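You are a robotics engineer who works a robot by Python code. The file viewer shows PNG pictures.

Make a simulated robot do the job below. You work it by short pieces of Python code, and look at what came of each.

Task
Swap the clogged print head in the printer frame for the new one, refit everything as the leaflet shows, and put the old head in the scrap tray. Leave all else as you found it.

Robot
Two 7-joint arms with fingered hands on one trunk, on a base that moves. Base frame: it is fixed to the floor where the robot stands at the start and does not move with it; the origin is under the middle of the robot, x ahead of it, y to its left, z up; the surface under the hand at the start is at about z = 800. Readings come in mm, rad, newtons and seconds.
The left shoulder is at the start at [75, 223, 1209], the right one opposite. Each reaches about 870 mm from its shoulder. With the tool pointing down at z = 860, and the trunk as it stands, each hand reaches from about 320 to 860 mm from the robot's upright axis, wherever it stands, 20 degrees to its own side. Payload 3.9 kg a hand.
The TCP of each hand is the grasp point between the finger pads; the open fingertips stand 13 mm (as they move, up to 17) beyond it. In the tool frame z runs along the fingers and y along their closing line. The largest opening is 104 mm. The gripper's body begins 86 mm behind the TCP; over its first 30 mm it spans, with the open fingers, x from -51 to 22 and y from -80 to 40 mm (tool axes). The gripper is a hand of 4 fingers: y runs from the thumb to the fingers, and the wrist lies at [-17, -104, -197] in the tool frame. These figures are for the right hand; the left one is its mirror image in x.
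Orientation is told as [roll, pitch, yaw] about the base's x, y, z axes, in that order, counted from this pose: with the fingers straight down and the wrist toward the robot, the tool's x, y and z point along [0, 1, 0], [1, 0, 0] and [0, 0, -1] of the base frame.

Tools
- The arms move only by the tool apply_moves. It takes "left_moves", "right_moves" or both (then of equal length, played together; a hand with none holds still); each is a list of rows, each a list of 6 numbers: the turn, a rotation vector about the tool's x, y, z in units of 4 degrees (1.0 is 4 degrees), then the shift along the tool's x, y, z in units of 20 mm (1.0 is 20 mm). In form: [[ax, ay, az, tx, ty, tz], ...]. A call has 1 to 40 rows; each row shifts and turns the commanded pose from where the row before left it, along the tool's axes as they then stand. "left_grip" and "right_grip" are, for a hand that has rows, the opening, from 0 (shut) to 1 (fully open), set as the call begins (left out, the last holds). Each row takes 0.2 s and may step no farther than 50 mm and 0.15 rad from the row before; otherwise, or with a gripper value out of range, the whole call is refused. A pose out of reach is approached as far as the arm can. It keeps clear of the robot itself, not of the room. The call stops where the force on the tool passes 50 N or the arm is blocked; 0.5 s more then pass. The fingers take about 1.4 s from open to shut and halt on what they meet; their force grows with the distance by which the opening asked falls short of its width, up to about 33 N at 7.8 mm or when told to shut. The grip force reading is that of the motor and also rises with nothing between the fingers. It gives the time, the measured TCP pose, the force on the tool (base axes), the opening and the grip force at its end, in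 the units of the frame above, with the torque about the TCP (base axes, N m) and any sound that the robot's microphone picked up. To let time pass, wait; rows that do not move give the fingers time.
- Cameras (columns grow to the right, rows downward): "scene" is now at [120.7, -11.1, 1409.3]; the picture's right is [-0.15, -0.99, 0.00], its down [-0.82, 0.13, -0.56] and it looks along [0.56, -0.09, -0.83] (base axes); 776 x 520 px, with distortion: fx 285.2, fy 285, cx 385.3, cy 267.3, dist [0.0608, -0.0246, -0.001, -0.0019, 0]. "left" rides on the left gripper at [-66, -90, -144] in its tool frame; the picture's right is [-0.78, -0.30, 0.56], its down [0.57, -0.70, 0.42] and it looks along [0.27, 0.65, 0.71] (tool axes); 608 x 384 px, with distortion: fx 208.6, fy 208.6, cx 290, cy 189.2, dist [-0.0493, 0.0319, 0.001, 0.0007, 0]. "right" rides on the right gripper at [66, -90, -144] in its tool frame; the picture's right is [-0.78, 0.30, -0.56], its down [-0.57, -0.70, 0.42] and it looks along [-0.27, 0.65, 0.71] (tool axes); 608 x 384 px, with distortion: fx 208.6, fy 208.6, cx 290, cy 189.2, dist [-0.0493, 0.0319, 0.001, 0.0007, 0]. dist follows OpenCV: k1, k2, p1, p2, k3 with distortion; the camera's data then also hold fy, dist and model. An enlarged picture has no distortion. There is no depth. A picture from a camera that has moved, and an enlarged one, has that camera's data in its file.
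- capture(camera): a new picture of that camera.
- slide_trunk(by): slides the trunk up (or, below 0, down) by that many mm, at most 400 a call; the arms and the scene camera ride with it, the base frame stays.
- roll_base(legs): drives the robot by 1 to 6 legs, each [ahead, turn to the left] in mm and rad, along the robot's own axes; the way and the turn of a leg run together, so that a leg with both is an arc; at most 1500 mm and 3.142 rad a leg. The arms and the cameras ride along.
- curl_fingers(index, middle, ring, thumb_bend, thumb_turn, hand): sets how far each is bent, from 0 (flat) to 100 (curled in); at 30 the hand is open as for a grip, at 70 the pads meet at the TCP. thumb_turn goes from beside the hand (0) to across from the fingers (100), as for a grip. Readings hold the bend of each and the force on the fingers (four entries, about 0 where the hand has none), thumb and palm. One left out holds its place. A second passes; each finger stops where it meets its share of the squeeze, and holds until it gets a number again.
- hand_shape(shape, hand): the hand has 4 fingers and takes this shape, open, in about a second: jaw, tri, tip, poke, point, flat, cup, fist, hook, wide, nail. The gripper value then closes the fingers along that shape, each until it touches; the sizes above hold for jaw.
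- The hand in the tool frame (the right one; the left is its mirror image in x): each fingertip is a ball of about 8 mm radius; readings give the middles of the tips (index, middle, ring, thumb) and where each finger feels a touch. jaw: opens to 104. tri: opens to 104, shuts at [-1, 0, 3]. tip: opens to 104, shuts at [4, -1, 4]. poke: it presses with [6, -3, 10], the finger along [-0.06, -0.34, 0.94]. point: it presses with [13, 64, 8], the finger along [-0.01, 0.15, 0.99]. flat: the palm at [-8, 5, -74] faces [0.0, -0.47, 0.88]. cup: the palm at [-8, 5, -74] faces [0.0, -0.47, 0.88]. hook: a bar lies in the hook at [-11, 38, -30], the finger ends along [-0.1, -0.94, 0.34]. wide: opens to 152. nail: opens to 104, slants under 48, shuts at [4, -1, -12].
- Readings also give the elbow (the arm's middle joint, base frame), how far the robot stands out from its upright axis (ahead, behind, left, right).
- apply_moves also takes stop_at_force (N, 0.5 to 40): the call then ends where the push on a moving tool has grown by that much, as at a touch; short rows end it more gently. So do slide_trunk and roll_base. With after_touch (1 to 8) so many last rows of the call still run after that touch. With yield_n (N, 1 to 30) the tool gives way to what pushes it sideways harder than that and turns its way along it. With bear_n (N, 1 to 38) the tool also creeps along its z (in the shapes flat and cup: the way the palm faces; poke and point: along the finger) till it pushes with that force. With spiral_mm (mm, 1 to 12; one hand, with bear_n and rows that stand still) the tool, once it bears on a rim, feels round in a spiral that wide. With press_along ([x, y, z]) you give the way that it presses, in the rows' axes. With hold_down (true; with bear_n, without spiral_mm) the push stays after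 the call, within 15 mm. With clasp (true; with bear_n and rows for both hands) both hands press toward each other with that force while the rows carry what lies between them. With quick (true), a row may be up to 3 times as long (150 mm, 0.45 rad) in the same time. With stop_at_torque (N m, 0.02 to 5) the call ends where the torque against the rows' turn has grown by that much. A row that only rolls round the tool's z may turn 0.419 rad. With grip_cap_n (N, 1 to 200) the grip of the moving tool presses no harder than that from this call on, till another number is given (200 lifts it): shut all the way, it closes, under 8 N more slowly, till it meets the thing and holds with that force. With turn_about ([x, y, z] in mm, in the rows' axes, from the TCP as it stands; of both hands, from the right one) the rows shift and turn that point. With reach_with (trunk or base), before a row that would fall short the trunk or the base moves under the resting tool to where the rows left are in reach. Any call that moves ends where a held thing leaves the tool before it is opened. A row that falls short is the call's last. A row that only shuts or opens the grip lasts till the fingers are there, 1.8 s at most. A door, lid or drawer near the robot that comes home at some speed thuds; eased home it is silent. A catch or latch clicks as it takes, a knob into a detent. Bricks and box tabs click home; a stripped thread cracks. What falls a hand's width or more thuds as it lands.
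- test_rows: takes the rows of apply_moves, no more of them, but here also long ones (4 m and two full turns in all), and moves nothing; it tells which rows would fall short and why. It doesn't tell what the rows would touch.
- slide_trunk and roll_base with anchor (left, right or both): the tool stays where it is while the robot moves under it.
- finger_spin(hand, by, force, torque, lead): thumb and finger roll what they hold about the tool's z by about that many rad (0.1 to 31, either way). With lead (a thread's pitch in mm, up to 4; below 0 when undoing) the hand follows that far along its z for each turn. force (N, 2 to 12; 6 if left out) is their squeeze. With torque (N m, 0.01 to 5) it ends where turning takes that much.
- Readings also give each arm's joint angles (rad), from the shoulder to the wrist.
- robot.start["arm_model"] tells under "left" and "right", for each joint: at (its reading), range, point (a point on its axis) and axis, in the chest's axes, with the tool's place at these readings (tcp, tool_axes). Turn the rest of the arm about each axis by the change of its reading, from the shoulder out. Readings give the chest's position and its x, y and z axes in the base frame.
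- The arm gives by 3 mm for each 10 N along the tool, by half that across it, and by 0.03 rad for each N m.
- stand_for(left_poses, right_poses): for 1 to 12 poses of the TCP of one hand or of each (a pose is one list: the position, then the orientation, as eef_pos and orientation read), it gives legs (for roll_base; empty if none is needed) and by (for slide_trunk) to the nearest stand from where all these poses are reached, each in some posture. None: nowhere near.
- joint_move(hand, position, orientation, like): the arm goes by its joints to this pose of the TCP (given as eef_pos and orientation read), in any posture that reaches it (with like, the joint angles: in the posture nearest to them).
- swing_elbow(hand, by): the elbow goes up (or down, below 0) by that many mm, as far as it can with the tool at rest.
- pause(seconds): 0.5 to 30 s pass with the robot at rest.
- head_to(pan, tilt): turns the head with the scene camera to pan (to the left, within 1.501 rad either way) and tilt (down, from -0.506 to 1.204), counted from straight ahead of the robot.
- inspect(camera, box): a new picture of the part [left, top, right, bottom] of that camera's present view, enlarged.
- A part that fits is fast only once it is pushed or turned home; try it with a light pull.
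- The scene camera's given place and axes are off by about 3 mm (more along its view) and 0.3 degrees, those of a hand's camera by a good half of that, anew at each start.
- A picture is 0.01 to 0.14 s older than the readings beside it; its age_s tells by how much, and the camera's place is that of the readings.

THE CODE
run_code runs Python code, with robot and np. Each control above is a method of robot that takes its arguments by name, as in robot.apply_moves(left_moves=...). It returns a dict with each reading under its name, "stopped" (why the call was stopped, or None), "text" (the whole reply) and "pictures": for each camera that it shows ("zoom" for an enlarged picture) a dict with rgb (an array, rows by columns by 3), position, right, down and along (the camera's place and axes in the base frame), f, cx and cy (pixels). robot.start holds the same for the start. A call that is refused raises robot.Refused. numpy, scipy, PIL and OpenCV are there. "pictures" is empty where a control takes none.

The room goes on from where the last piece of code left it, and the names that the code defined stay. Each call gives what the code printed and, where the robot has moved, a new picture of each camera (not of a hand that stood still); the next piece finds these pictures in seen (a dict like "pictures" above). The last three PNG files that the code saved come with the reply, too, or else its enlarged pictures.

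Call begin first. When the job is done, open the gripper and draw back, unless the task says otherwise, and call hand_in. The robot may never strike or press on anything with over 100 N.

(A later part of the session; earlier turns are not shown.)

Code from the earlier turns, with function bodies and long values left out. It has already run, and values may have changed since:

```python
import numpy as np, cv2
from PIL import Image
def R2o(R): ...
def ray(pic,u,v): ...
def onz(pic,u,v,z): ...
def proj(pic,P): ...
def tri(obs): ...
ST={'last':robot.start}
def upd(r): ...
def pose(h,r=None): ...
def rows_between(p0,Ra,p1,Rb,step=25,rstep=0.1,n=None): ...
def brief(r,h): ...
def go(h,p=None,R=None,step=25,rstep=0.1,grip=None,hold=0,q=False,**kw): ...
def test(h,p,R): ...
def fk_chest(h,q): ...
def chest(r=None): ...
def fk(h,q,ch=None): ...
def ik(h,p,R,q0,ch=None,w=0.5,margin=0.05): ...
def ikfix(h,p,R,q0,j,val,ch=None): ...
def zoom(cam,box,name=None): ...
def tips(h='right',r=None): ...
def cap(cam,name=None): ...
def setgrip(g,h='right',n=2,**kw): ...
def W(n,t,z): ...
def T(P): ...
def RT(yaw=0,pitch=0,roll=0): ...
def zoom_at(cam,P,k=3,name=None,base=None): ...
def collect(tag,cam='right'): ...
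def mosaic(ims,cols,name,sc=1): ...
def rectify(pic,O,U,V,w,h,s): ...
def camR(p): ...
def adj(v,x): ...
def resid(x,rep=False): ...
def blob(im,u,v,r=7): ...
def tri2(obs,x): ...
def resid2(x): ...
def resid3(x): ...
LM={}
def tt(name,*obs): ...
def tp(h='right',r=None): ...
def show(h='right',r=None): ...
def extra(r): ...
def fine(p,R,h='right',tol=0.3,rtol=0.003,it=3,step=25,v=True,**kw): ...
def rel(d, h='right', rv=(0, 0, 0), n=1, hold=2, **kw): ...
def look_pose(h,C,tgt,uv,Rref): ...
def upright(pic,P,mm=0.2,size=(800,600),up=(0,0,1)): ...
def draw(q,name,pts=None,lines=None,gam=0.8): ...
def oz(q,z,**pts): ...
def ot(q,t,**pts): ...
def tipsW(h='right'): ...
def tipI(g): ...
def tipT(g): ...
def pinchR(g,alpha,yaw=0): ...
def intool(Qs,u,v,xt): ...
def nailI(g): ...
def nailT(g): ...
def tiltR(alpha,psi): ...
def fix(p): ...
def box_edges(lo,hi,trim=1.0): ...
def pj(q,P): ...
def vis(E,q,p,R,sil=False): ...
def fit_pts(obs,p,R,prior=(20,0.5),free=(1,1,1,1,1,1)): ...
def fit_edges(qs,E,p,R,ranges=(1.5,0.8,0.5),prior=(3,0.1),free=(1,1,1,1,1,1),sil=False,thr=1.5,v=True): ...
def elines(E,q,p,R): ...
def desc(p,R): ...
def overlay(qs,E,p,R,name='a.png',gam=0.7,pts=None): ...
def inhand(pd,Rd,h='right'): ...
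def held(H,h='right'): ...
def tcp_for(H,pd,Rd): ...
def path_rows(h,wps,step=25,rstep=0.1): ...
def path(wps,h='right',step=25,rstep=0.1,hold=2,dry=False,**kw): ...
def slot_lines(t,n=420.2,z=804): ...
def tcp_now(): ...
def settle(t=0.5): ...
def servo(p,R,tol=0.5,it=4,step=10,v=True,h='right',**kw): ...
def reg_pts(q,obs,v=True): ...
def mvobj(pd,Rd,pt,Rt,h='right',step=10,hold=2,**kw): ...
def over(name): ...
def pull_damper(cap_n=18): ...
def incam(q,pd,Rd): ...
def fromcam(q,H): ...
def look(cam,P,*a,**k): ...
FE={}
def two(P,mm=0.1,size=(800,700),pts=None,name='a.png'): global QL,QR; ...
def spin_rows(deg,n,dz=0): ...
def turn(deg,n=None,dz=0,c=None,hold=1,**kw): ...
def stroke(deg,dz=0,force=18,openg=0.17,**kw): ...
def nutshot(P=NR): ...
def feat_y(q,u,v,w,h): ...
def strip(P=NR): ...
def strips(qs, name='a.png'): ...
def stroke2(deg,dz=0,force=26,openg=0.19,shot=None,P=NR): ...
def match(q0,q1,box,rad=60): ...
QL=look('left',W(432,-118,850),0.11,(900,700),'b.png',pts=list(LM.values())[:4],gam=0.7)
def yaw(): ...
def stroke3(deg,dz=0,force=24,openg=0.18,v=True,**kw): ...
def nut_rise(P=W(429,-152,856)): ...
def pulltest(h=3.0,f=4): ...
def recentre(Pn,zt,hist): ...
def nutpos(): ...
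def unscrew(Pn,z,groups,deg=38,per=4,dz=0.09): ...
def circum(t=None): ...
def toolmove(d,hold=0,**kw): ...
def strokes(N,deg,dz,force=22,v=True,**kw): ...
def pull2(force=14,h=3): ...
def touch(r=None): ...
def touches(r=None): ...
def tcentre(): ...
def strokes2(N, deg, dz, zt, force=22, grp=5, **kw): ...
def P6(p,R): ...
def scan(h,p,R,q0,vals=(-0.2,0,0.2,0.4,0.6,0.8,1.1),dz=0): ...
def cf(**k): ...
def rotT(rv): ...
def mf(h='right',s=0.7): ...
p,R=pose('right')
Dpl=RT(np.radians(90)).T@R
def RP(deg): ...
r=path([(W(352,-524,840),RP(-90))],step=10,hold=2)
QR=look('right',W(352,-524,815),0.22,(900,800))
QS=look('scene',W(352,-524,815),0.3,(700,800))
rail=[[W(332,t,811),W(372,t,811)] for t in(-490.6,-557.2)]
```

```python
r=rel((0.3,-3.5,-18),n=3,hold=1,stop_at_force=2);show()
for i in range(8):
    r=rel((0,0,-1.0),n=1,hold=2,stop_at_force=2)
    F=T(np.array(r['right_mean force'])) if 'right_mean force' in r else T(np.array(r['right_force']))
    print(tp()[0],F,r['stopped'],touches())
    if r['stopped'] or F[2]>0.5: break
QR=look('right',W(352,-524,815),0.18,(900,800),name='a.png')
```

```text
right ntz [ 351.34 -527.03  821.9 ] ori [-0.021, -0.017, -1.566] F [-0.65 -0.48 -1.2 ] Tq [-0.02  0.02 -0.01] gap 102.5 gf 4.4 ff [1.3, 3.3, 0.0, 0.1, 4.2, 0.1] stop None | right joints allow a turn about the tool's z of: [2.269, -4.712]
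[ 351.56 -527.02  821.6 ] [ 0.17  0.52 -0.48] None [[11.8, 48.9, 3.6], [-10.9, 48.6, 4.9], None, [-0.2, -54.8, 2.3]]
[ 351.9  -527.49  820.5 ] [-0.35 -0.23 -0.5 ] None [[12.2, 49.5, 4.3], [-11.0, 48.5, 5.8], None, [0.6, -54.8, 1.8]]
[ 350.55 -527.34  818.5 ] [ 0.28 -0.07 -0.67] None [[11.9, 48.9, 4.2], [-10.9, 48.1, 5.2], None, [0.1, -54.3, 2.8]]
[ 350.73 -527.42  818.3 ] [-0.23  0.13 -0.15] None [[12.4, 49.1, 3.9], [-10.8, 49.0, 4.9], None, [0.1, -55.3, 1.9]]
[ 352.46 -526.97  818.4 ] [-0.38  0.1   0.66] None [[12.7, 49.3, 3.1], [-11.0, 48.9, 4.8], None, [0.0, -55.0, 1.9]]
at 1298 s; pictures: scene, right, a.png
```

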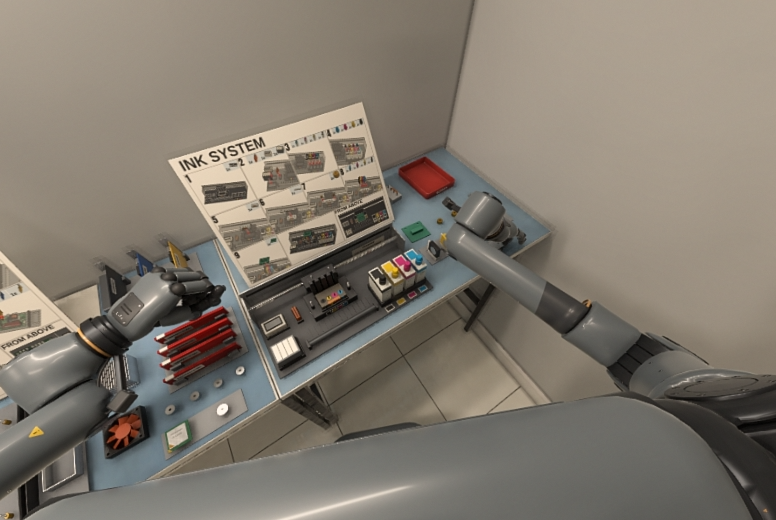

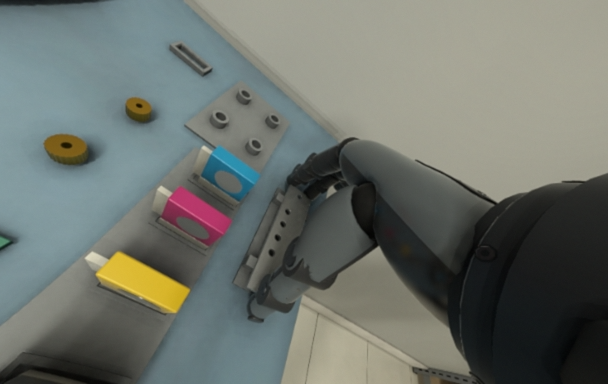

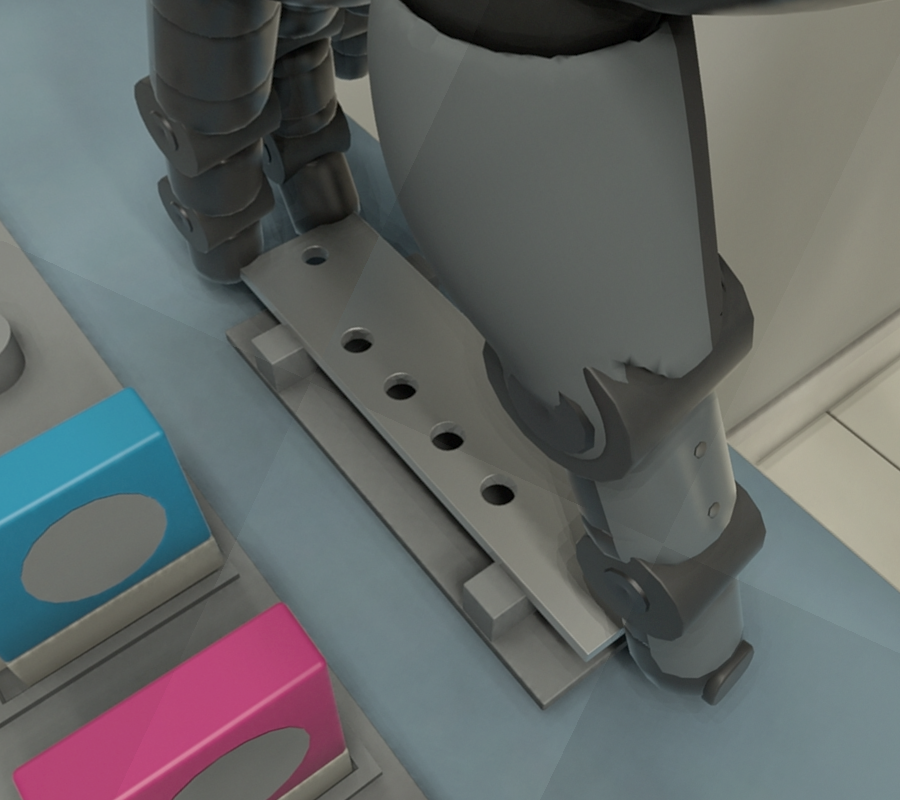

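```python
r=rel((0,0,-0.5),hold=2);show()
P_rest=pose('right');Q_rest=QR
cf(index=24,middle=25,thumb_bend=22)
r=upd(robot.pause(seconds=0.7));show();print(touches())
r=rel((0,0,25),n=4,hold=2,stop_at_force=2);show()
QR=look('right',W(352,-524,815),0.18,(900,800),name='a.png')
```

```text
right ntz [ 352.46 -526.97  818.4 ] ori [-0.021, -0.017, -1.568] F [-0.89 -0.05  1.  ] Tq [ 0.03 -0.03  0.01] gap 102.8 gf 4.8 ff [1.5, 3.4, 0.0, 0.1, 4.6, 0.0] stop None | right joints allow a turn about the tool's z of: [0.524, -4.712]
[25.0, 25.0, 15.0, 24.0, 98.0] gap 117.8 [[13.3, 65.9, 0.4], [-11.0, 67.9, 3.3], [-37.1, 80.0, -8.9], [-2.0, -66.1, -0.7]] ff [0.1, 0.0, 0.1, 0.0, 0.0, 0.1] gf 0.1 |  []
right ntz [ 352.5  -526.88  818.2 ] ori [-0.021, -0.017, -1.568] F [-0.1   0.26  0.  ] Tq [-0.02  0.02 -0.02] gap 118.3 gf 0.1 ff [0.0, 0.0, 0.0, 0.0, 0.0, 0.0] stop None | 
[None, None, None, None]
right ntz [ 352.46 -528.71  840.5 ] ori [-0.02, -0.017, -1.569] F [-1.09 -0.51  0.  ] Tq [-0.03 -0.02  0.  ] gap 118.3 gf 0.1 ff [0.1, 0.0, 0.0, 0.1, 0.1, 0.0] stop None | right joints allow a turn about the tool's z of: [0.349, -4.712]
at 1302 s; pictures: scene, right, a.png
```

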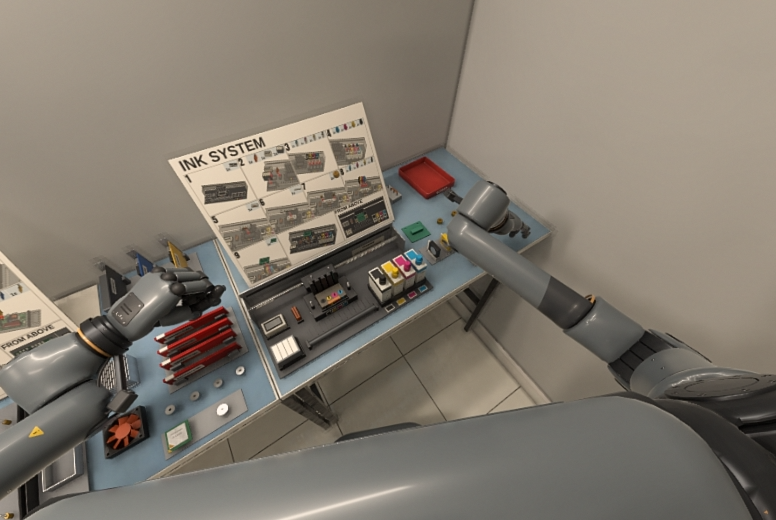

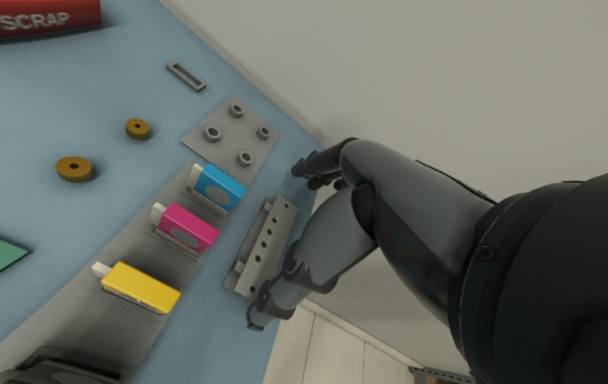

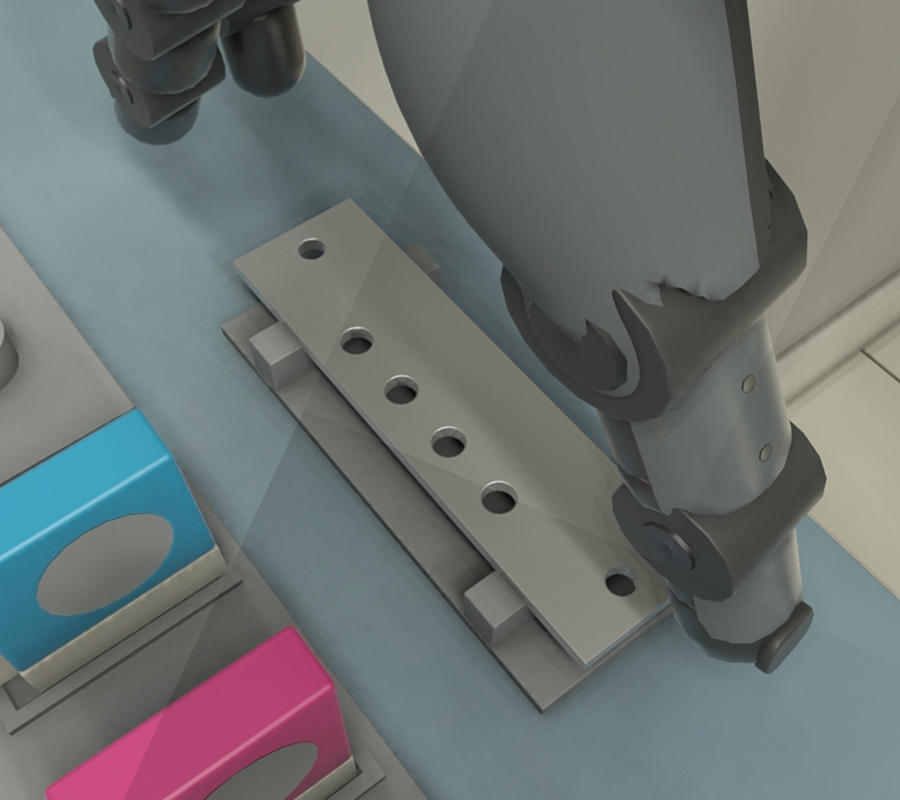

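```python
r=path([(W(352,-524,890),RP(-90)),(W(375,-490,930),RP(-50)),(W(420,-420,960),RP(0))],hold=0)
r=path([(W(440,-250,960),RT(np.radians(45))),(W(424.3,-118.2,925),RT(np.radians(80)))])
r=upd(robot.hand_shape(shape='jaw',hand='right'))
r=setgrip(0.65,n=5,grip_cap_n=20);print(r['right_bend'],r['right_finger_gap'],r['right_fingertips'])
cf(ring=15)
r=upd(robot.pause(seconds=0.7));print(r['right_bend'],r['right_finger_gap'],r['right_fingertips'],r['right_joint angles'])
two(W(431.4,-118,845),mm=0.16,size=(800,800))
QRh,QLh=QR,QL
```

```text
right ntz [ 419.78 -417.97  962.1 ] ori [-0.02, -0.02, 0.007] F [ 0.76 -0.   -0.3 ] Tq [-0.02  0.01 -0.01] gap 118.3 gf 0.1 ff [0.1, 0.1, 0.0, 0.1, 0.0, 0.0] stop None | right joints allow a turn about the tool's z of: [1.222, -3.491]
right ntz [ 423.24 -118.75  923.4 ] ori [0.001, 0.003, 1.399] F [ 0.35  0.06 -0.5 ] Tq [-0.01  0.03  0.03] gap 118.3 gf 0.0 ff [0.0, 0.0, 0.1, 0.0, 0.0, 0.0] stop None | right joints allow a turn about the tool's z of: [2.094, -2.793]
[44.0, 44.0, 44.0, 47.0, 99.0] 64.8 [[10.7, 41.2, 4.4], [-10.7, 41.2, 3.7], [-33.0, 42.3, 0.0], [0.1, -41.7, 2.5]]
[44.0, 44.0, 20.0, 45.0, 99.0] gap 69.8 [[10.7, 41.2, 4.4], [-10.7, 41.2, 3.7], [-35.9, 72.9, -7.3], [0.2, -42.9, 2.3]] ff [0.0, 0.0, 0.0, 0.1, 0.0, 0.0] gf 0.0 |  []
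[44.0, 44.0, 15.0, 47.0, 99.0] 69.5 [[10.7, 41.2, 4.4], [-10.7, 41.2, 3.7], [-36.9, 80.3, -9.3], [0.0, -42.5, 2.7]] [0.784, 0.585, -0.866, 1.995, 1.356, -1.318, -0.522]
at 1315 s; pictures: scene, right, a.png
```

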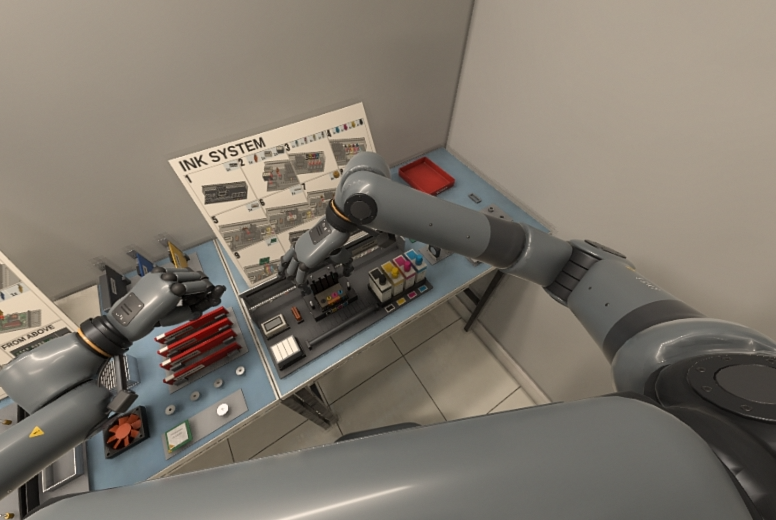

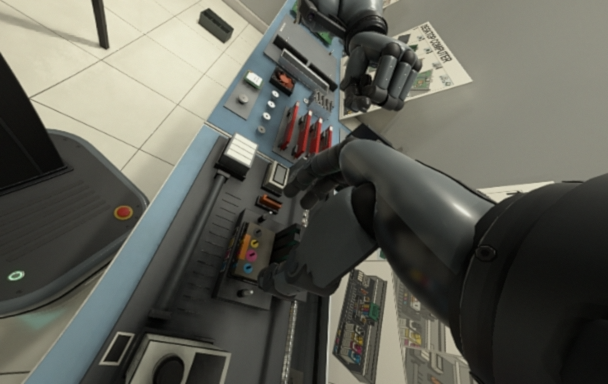

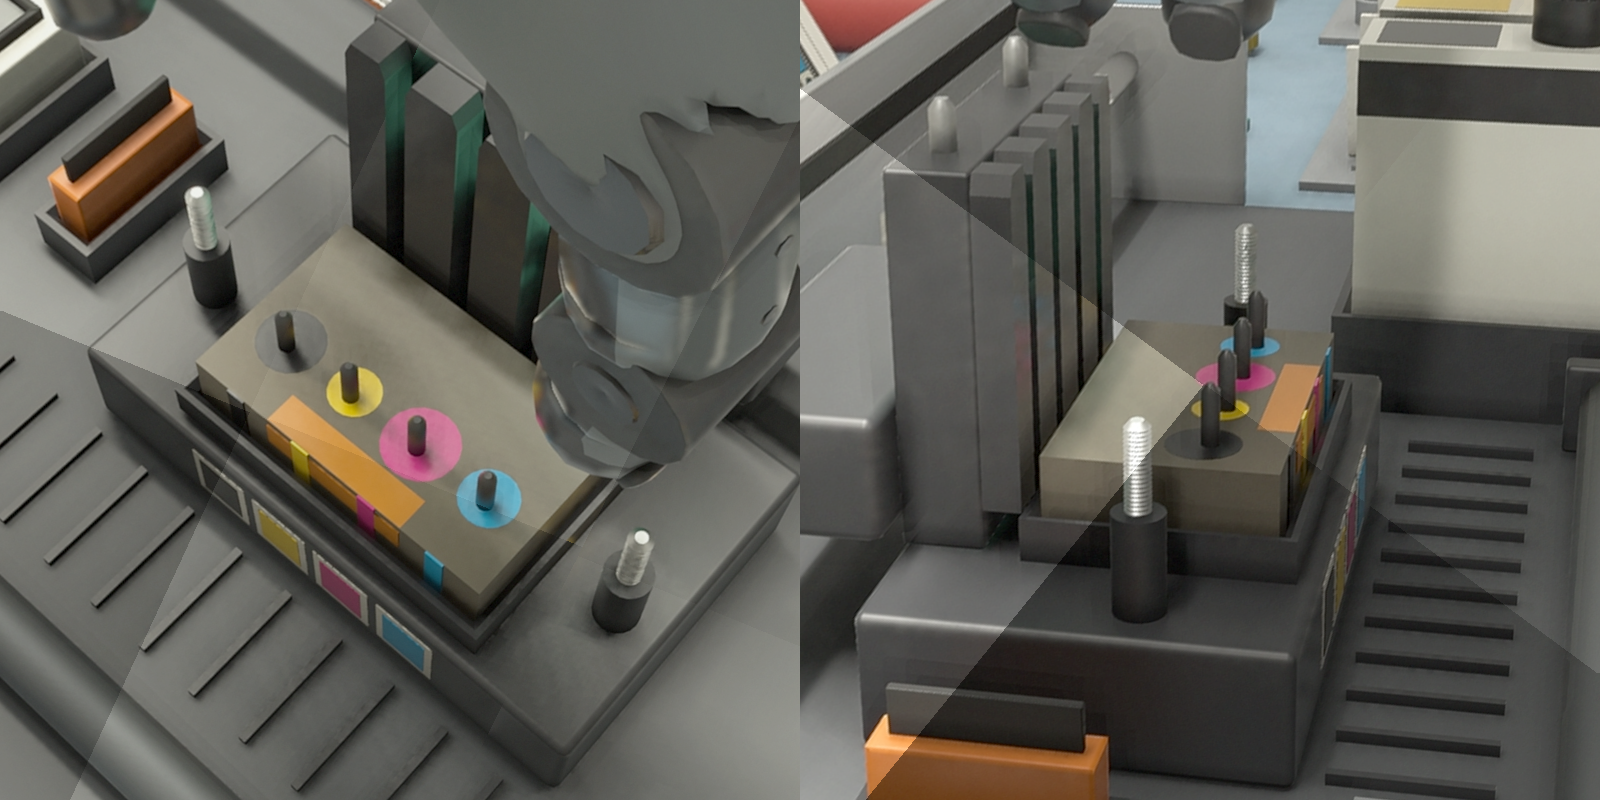

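```python
print({k:T(v) for k,v in LM.items()})
print({k:T(v) for k,v in FE.items()})
L=lambda u,v:(QL,u-800,v);Rr=lambda u,v:(QR,u,v)
reg_pts(QR,[(W(431.3,-73.2,860.5),(197,191)),(W(431.6,-163.1,860.5),(641,537))])
reg_pts(QL,[(W(431.3,-73.2,860.5),(337,420)),(W(431.6,-163.1,860.5),(446,225)),(W(465.4,-98.07,897.5),(141,98)),(W(465.45,-138.03,897.5),(215,37))])
tt('postL top',Rr(207,243),L(1139,512))
tt('postL bot front',Rr(214,287),L(1139,610))
tt('head FL',Rr(195,360),L(1288,467))
tt('head BL',Rr(347,227),L(1041,455))
tt('head FR',Rr(482,598),L(1333,333))
tt('spK',Rr(283,314),L(1211,383))
tt('spC',Rr(487,476),L(1257,293))
tt('rim FL',Rr(177,384),L(1299,541))
tt('rim FR',Rr(478,637),L(1351,380))
```

```text
{'pinL': array([465.43, -98.07, 897.28]), 'pinR': array([ 465.46, -138.03,  897.68]), 'studR': array([ 431.64, -163.11,  860.41]), 'studL': array([431.26, -73.22, 860.51]), 'cBR': array([ 471.07, -148.75,  894.32]), 'cFR': array([ 414.36, -148.62,  893.98]), 'cFL': array([414.13, -87.39, 892.49])}
{'spK': array([425.56, -96.9 , 856.17]), 'spY': array([ 425.54, -111.2 ,  856.15]), 'spM': array([ 425.58, -125.14,  856.22]), 'spC': array([ 425.67, -139.15,  856.32]), 'pBL': array([445.17, -66.04, 848.91]), 'pBR': array([ 445.55, -170.  ,  849.18]), 'pFR': array([ 417.72, -170.02,  849.31]), 'pFL': array([417.45, -66.27, 848.69]), 'hFL': array([413.07, -88.2 , 846.21]), 'hFR': array([ 413.48, -148.26,  846.15]), 'hBL': array([449.53, -88.21, 846.1 ]), 'hBR': array([ 449.68, -148.2 ,  845.96]), 'rimFL': array([411.  , -85.53, 837.48]), 'rimFR': array([ 411.37, -151.12,  837.17]), 'nutL': array([431.39, -73.09, 861.01]), 'nutR': array([ 431.57, -163.12,  861.26])}
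reg right [-0.44  0.59  0.3 ] res [-0.02 -0.01  0.    0.01]
reg left [ 0.11 -1.74 -0.47] res [-0.   -0.23  0.08 -0.16 -0.06  0.12 -0.02  0.25]
postL top [431.15 -73.52 846.12] [0.1, 0.1]
postL bot front [431.26 -72.76 831.11] [0.01, 0.01]
head FL [412.92 -89.14 847.9 ] [0.35, 0.35]
head BL [449.28 -88.97 846.57] [0.25, 0.25]
head FR [ 414.01 -149.29  846.37] [0.09, 0.09]
spK [425.56 -97.63 856.58] [0.01, 0.01]
spC [ 425.76 -139.44  856.27] [0.06, 0.06]
rim FL [410.71 -85.39 838.05] [0.48, 0.48]
rim FR [ 411.26 -151.08  837.37] [0.29, 0.29]
at 1315 s; pictures: none, as the robot has not moved
```

```python
cf(index=47)
r=upd(robot.pause(seconds=0.7));print(r['right_bend'],r['right_fingertips'])
Rhd=rotT([1.0,0,0])@RT(np.radians(80))
r=go('right',W(424.3,-118.0,876),Rhd,step=12,hold=2,q=True,stop_at_force=3);show()
print([T(x) for x in tipsW()])
two(W(431.4,-112,855),mm=0.15,size=(800,800),pts=list(tipsW()))
```

```text
[47.0, 44.0, 15.0, 47.0, 99.0] gap 66.1 [[10.4, 38.1, 3.7], [-10.7, 41.2, 3.7], [-36.9, 80.3, -9.3], [0.3, -43.0, 2.2]] ff [0.0, 0.0, 0.0, 0.1, 0.0, 0.0] gf 0.0 |  []
[47.0, 44.0, 15.0, 47.0, 99.0] [[10.4, 38.1, 3.7], [-10.7, 41.2, 3.7], [-36.9, 80.3, -9.3], [0.3, -43.0, 2.2]]
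right ntz [ 424.28 -118.11  876.6 ] ori [0.004, -0.017, 1.396] F [ 0.18  0.91 -0.1 ] Tq [ 0.02 -0.02 -0.01] gap 66.1 gf 0.0 ff [0.1, 0.0, 0.0, 0.0, 0.1, 0.0] stop None | right joints allow a turn about the tool's z of: [2.269, -2.793]
[array([420.66, -78.73, 873.59]), array([441.98, -79.34, 873.56]), array([474.59, -45.62, 887.12]), array([ 416.51, -160.36,  873.67])]
at 1319 s; pictures: scene, right, a.png
```

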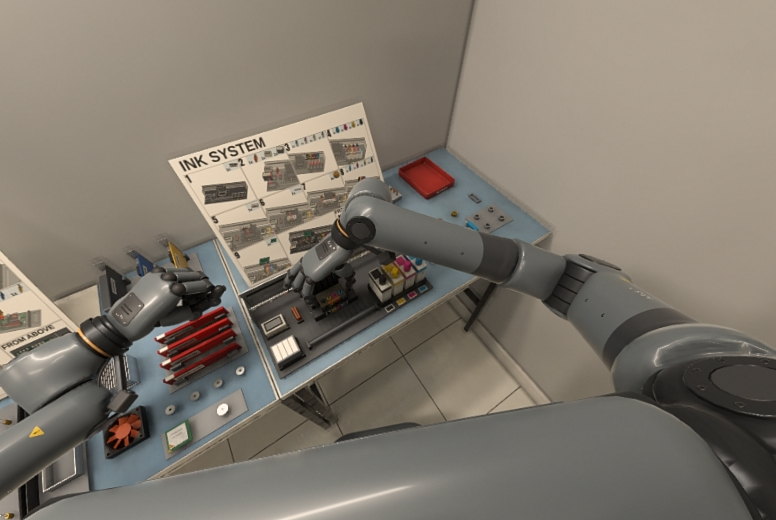

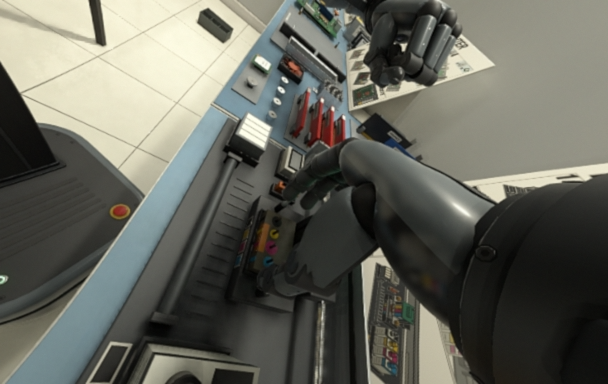

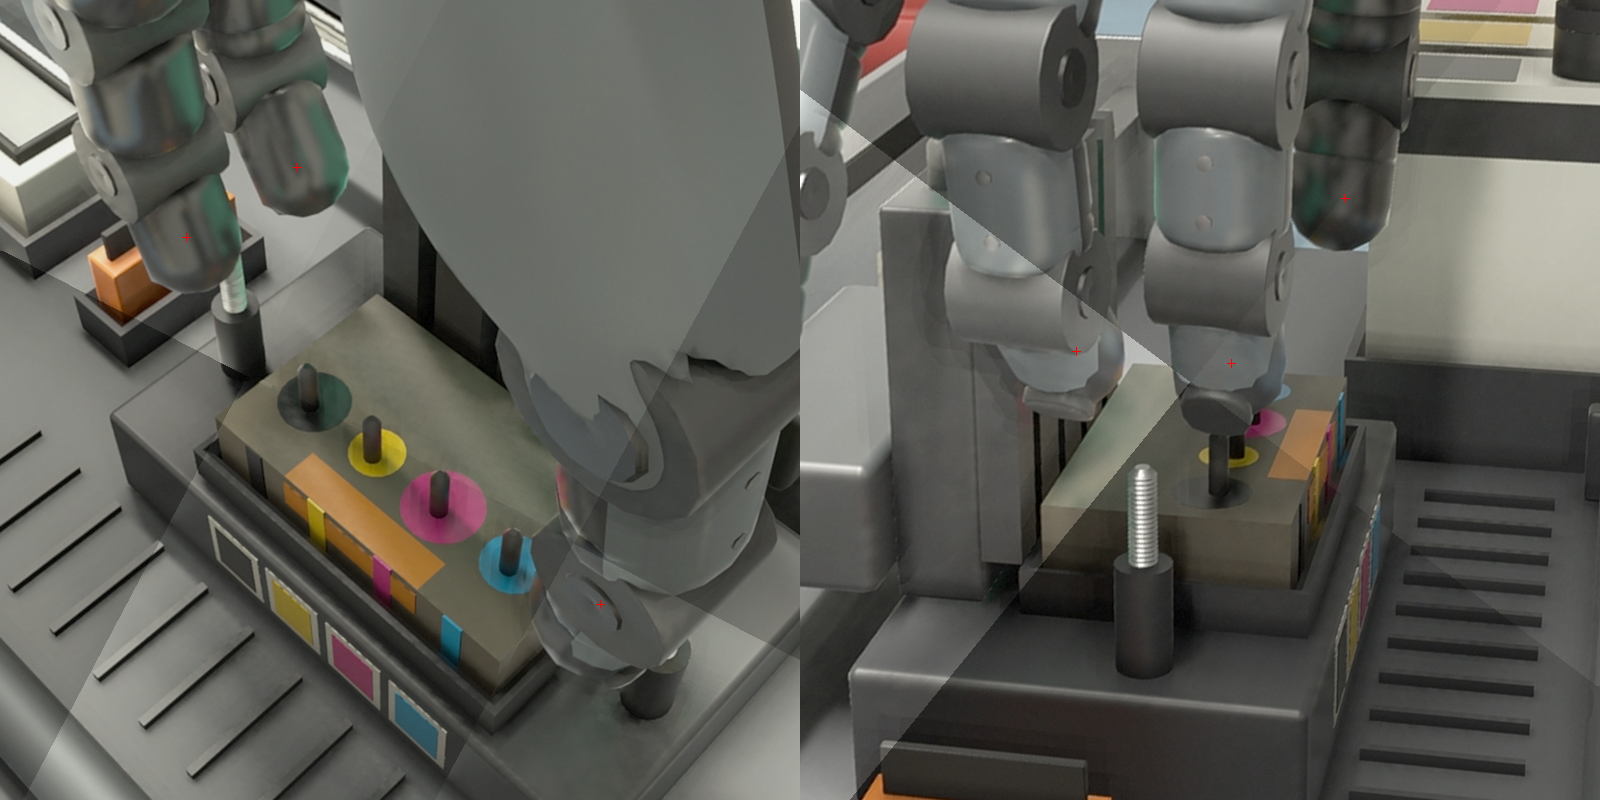

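```python
rel((-0.9,0,-9),n=2,hold=1,stop_at_force=3)
def down(steps,force=2.5,ft=0.8):
    for d in steps:
        r=rel((0,0,-d),n=1,hold=1,stop_at_force=force)
        print(tp()[0],T(np.array(r['right_force'])),r['right_finger forces'],r['stopped'],touches())
        if r['stopped'] or max(r['right_finger forces'])>ft: break
    return r
down([4,3,3,3,2,2])
two(W(431.4,-112,850),mm=0.15,size=(800,800),pts=list(tipsW()))
```

```text
[ 425.23 -118.2   863.5 ] [-0.41  0.07  0.9 ] [0.0, 0.0, 0.0, 0.1, 0.1, 0.0] None [None, None, None, None]
[ 424.23 -118.74  860.2 ] [ 0.28 -0.12  0.3 ] [0.0, 0.0, 0.1, 0.0, 0.0, 0.0] None [None, None, None, None]
[ 423.88 -119.79  857.9 ] [ 0.37 -0.16  0.7 ] [0.0, 0.2, 0.0, 0.0, 0.1, 0.0] None [None, None, None, None]
[ 423.99 -118.53  853.5 ] [-0.41  0.07  0.8 ] [0.0, 0.0, 0.1, 0.0, 0.1, 0.0] None [None, None, None, None]
[ 423.9  -118.49  851.7 ] [-0.41 -0.69 -0.6 ] [0.0, 0.1, 0.1, 0.1, 0.0, 0.1] None [None, None, None, None]
[ 425.03 -117.89  850.9 ] [-0.3 -0.2 -0.3] [0.1, 0.1, 0.0, 0.0, 0.0, 0.0] None [None, None, None, None]
at 1323 s; pictures: scene, right, a.png
```

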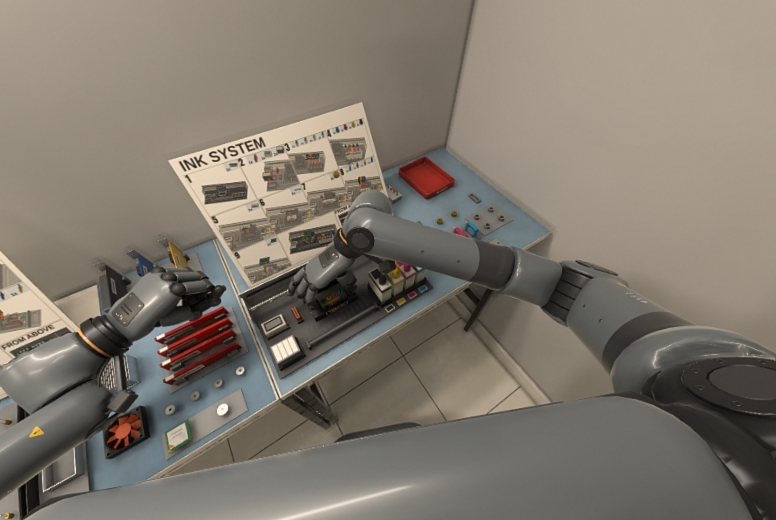

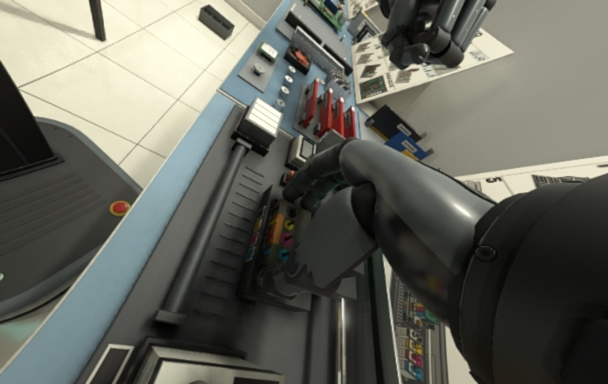

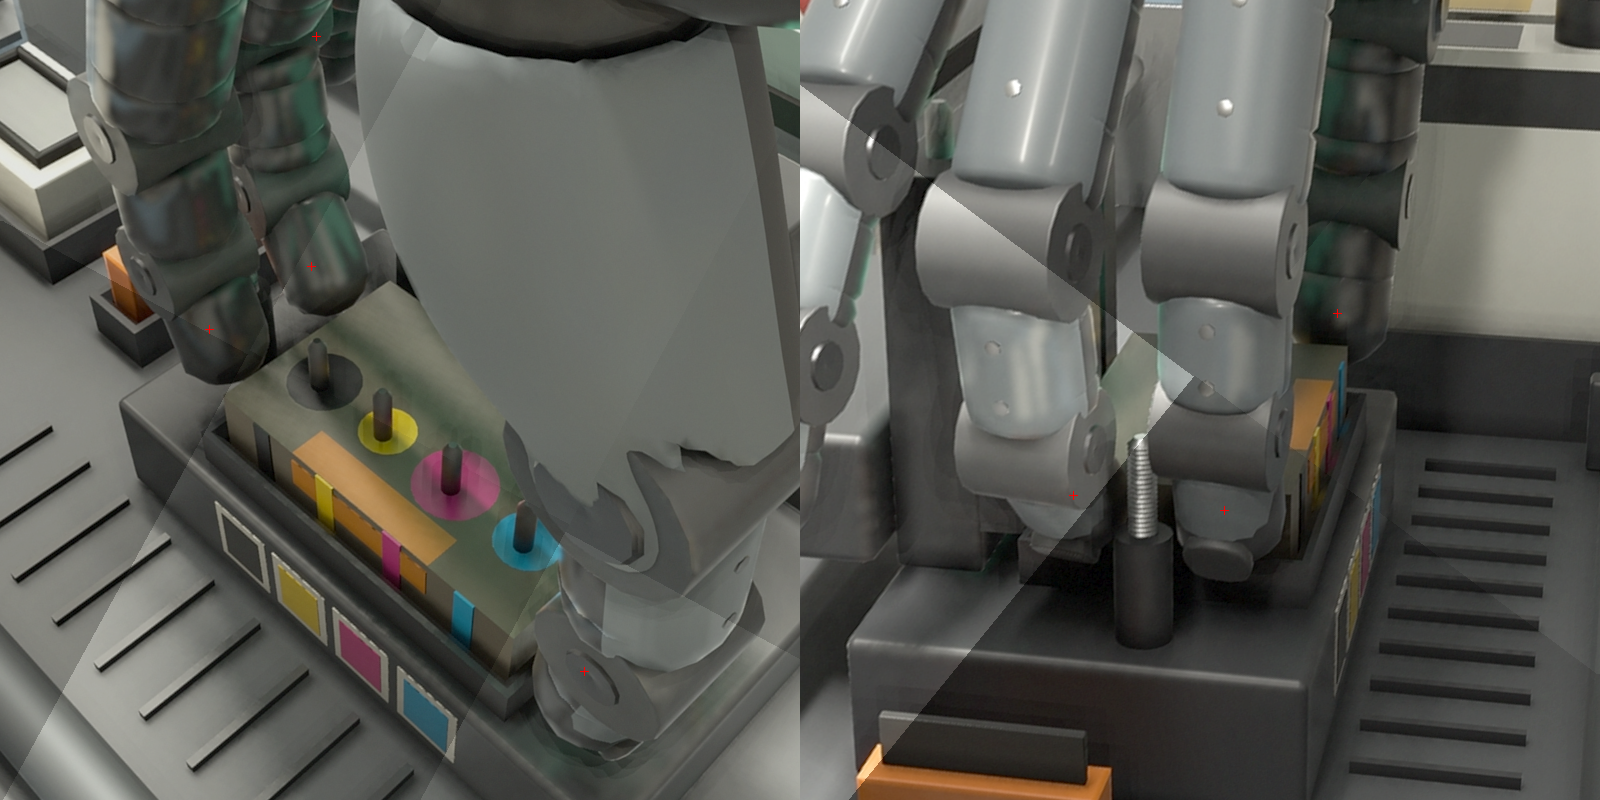

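```python
rel((-0.3,0,0),hold=1)
down([1.2,1.0,0.8,0.6],ft=0.6)
print([T(x) for x in tipsW()])
two(W(431.4,-112,848),mm=0.15,size=(800,800),pts=list(tipsW()))
```

```text
[ 424.51 -118.1   848.6 ] [-0.03 -0.31 -0.8 ] [0.0, 0.0, 0.0, 0.1, 0.0, 0.0] None [None, None, None, None]
[ 422.92 -119.48  847.6 ] [-0.09  0.04  0.3 ] [0.0, 0.1, 0.0, 0.1, 0.0, 0.1] None [None, None, None, None]
[ 425.07 -118.56  846.8 ] [-0.46  0.2  -0.6 ] [0.1, 0.0, 0.0, 0.0, 0.1, 0.0] None [None, None, None, None]
[ 425.11 -118.47  846.9 ] [-0.76  0.   -0.6 ] [0.1, 0.0, 0.0, 0.0, 0.0, 0.0] None [None, None, None, None]
[array([421.49, -79.08, 843.89]), array([442.81, -79.7 , 843.86]), array([475.42, -45.98, 857.42]), array([ 417.33, -160.72,  843.97])]
at 1327 s; pictures: scene, right, a.png
```

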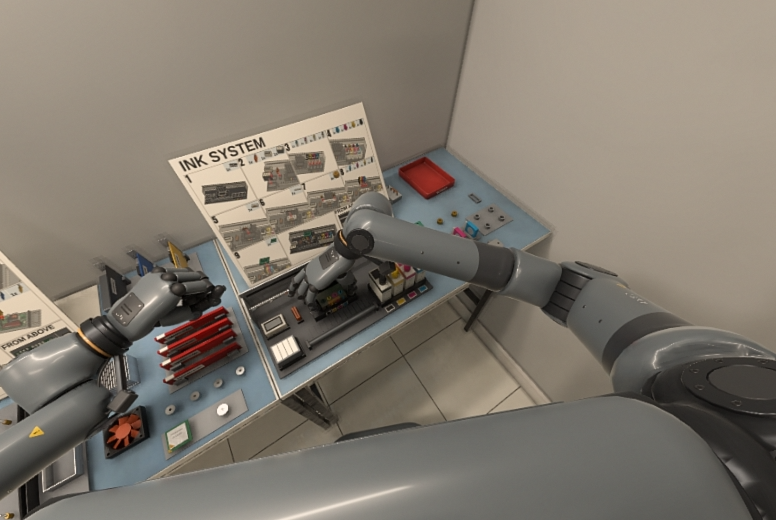

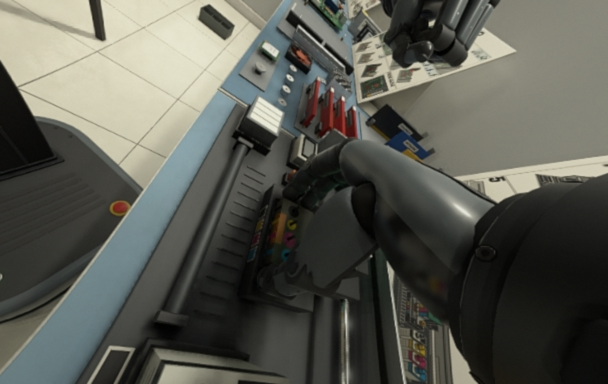

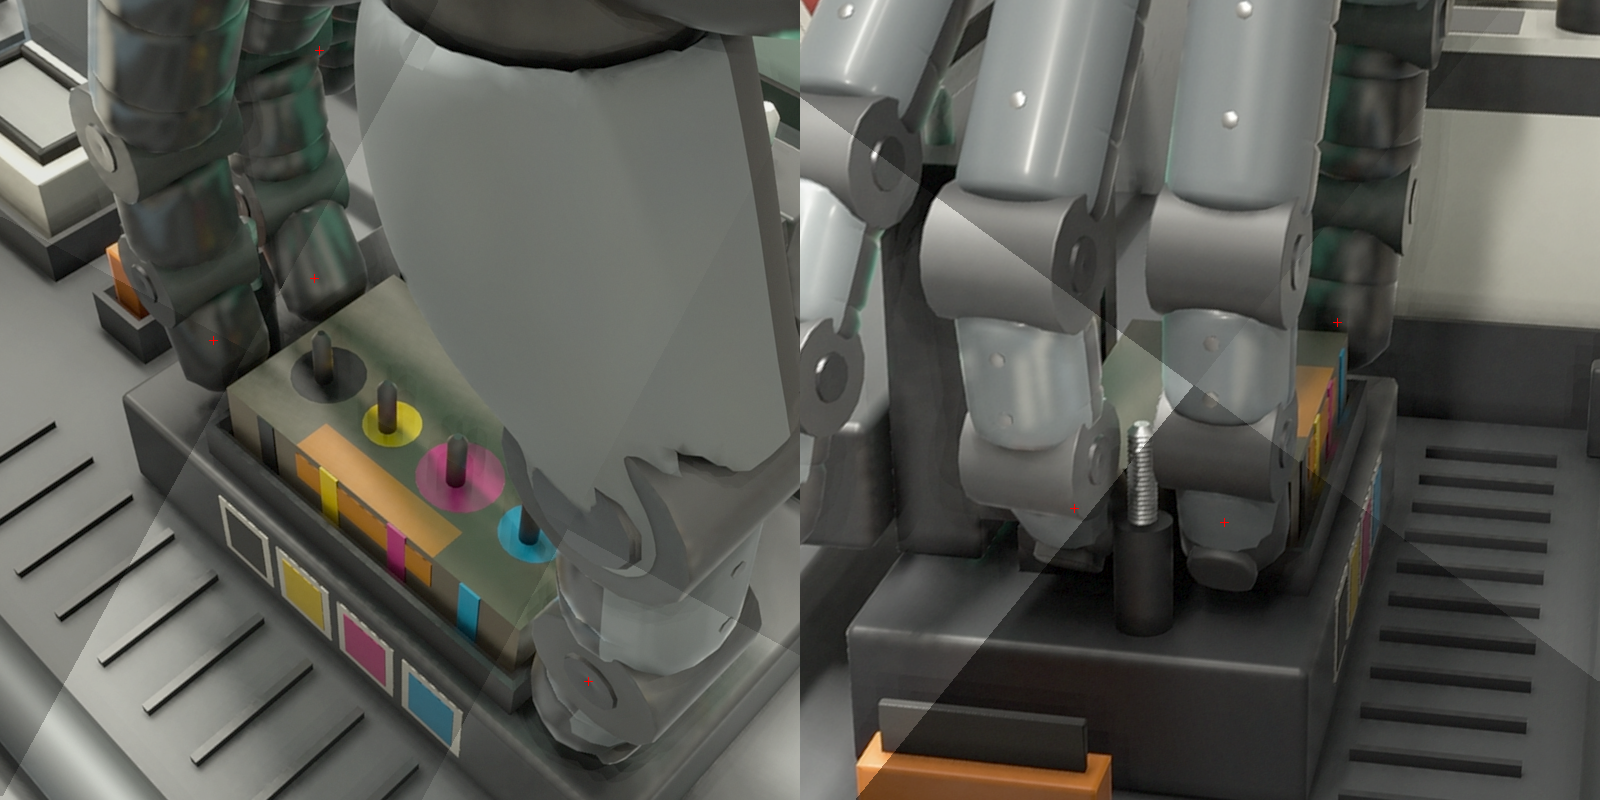

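```python
r=turn(2,c=(0,39),hold=2);show()
cf(thumb_bend=50)
cf(index=60,middle=58,thumb_bend=70)
print(mf(),ST['last']['right_finger forces'],touches());show()
two(W(431.4,-112,848),mm=0.15,size=(800,800),pts=list(tipsW()))
```

```text
right ntz [ 424.12 -117.49  847.4 ] ori [0.003, -0.018, 1.429] F [-0.29 -0.42  0.  ] Tq [-0.01 -0.04 -0.05] gap 66.1 gf 0.1 ff [0.0, 0.3, 0.0, 0.1, 0.0, 0.1] stop None | right joints allow a turn about the tool's z of: [2.443, -2.793]
[46.0, 44.0, 15.0, 49.0, 99.0] gap 58.2 [[10.4, 38.1, 3.7], [-11.6, 42.6, 3.7], [-36.9, 80.3, -9.3], [1.1, -33.9, 2.9]] ff [1.1, 0.5, 0.1, 0.0, 5.9, 0.0] gf 3.7 |  ['right_touch: [[9.0, 32.4, 5.2], [-12.3, 34.5, 4.4], -, [2.2, -28.3, 3.9]]']
[48.0, 46.0, 15.0, 39.0, 99.0] gap 56.5 [[9.6, 36.9, 3.7], [-11.1, 38.2, 4.7], [-36.9, 80.3, -9.3], [2.0, -35.3, 5.2]] ff [4.8, 5.7, 0.0, 0.1, 14.2, 0.0] gf 11.8 |  ['right_touch: [[8.6, 30.5, 4.7], [-12.3, 33.9, 5.1], -, [2.3, -29.6, 6.1]]']
[-0.08 -2.99  4.11] [4.8, 6.0, 0.1, 0.1, 14.2, 0.1] [[9.5, 30.3, 4.5], [-12.1, 32.8, 4.5], None, [1.4, -30.3, 5.1]]
right ntz [ 425.11 -118.47  848.6 ] ori [-0.001, -0.012, 1.432] F [ 0.18 -2.59  3.6 ] Tq [-0.16  0.03  0.14] gap 56.5 gf 12.7 ff [4.8, 6.0, 0.1, 0.1, 14.2, 0.1] stop None |
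at 1330 s; pictures: scene, right, a.png
```

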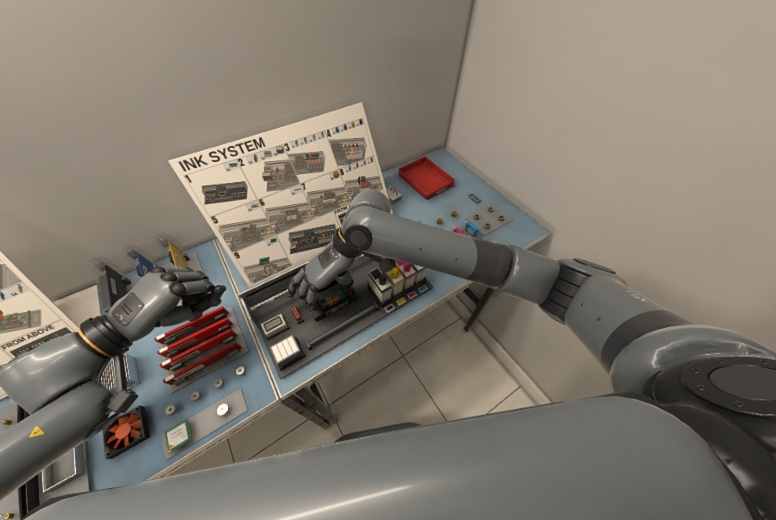

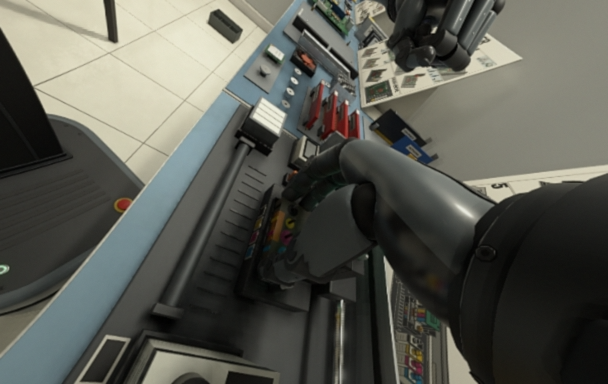

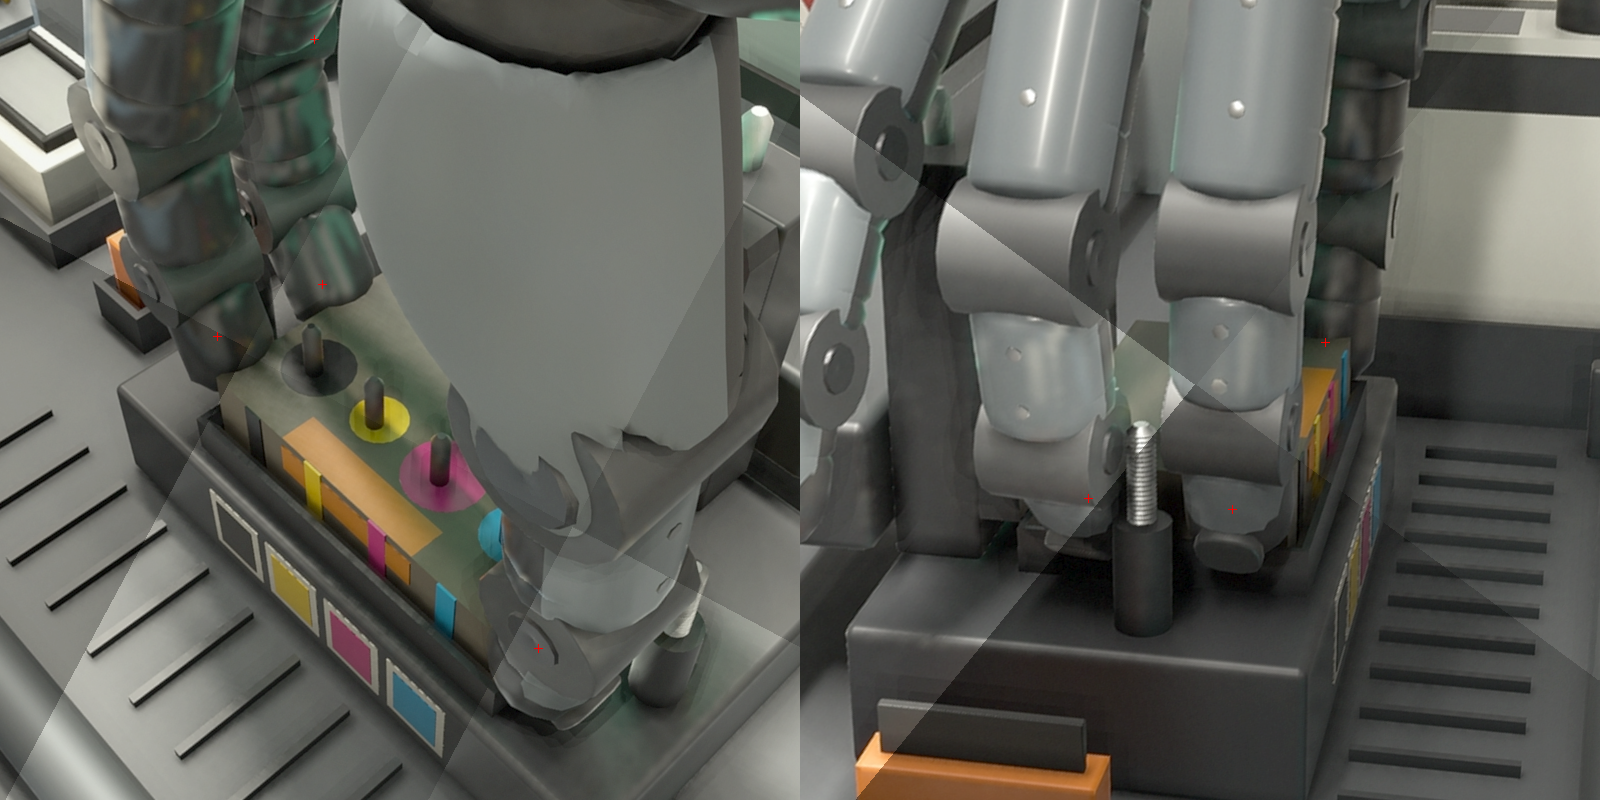

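```python
P_head=pose('right')
rel((0,-1.2,1.2),hold=1);print(mf(),ST['last']['right_finger forces'],touches())
for i in range(7):
    F=T(np.array(ST['last']['right_force']))
    r=rel((np.clip(F[0]*0.3,-0.5,0.5)*(abs(F[0])>1),np.clip(F[1]*0.3,-0.5,0.5)*(abs(F[1])>1),1.8),n=1,hold=2,stop_at_force=6)
    print(tp()[0],T(np.array(r['right_force'])),r['right_finger forces'],r['stopped'],touches(),extra(r)[60:])
    if r['stopped']: break
two(W(431.4,-112,852),mm=0.15,size=(800,800),pts=list(tipsW()))
```

```text
[-0.21 -1.31  2.54] [5.1, 6.5, 0.0, 0.0, 13.5, 0.0] [[8.8, 31.2, 3.6], [-11.6, 34.2, 5.0], None, [2.8, -28.7, 6.1]]
[ 424.96 -119.82  849.  ] [ 0.55 -0.24  1.4 ] [5.3, 6.7, 0.0, 0.0, 12.9, 0.1] None [[8.7, 31.1, 3.8], [-11.5, 34.0, 5.4], None, [3.0, -28.2, 4.5]] 793]
[ 425.18 -119.81  851.  ] [ 0.01 -0.98 -1.9 ] [5.3, 6.6, 0.0, 0.1, 12.5, 0.1] None [[9.1, 31.0, 4.4], [-11.9, 34.5, 4.8], None, [3.1, -28.6, 4.2]] 793]
[ 426.61 -120.54  853.1 ] [-0.25 -0.33 -2.1 ] [5.6, 6.4, 0.0, 0.0, 12.5, 0.1] None [[9.2, 30.4, 3.1], [-12.4, 33.2, 5.0], None, [2.8, -28.2, 4.7]] 793]
[ 426.05 -120.08  854.5 ] [-0.46  0.2   0.5 ] [5.8, 6.1, 0.0, 0.0, 12.0, 0.0] None [[9.8, 32.2, 3.3], [-12.2, 33.8, 4.5], None, [3.7, -28.6, 5.0]] 793]
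[ 424.81 -120.41  856.8 ] [ 1.14  0.37 -0.1 ] [6.1, 5.8, 0.0, 0.0, 11.9, 0.1] None [[10.5, 32.1, 4.3], [-11.2, 33.9, 4.0], None, [4.1, -27.9, 4.7]] 793]
[ 425.42 -121.01  859.5 ] [ 0.15  0.59 -0.5 ] [5.9, 5.9, 0.0, 0.0, 11.9, 0.0] None [[10.1, 31.6, 4.1], [-11.7, 33.5, 5.1], None, [3.6, -28.3, 4.6]] 793]
[ 425.97 -121.25  860.7 ] [-0.04 -0.09 -0.3 ] [6.0, 6.0, 0.1, 0.1, 11.9, 0.1] None [[10.0, 31.6, 4.0], [-12.1, 33.7, 5.6], None, [4.0, -28.6, 5.6]] 793]
at 1337 s; pictures: scene, right, a.png
```

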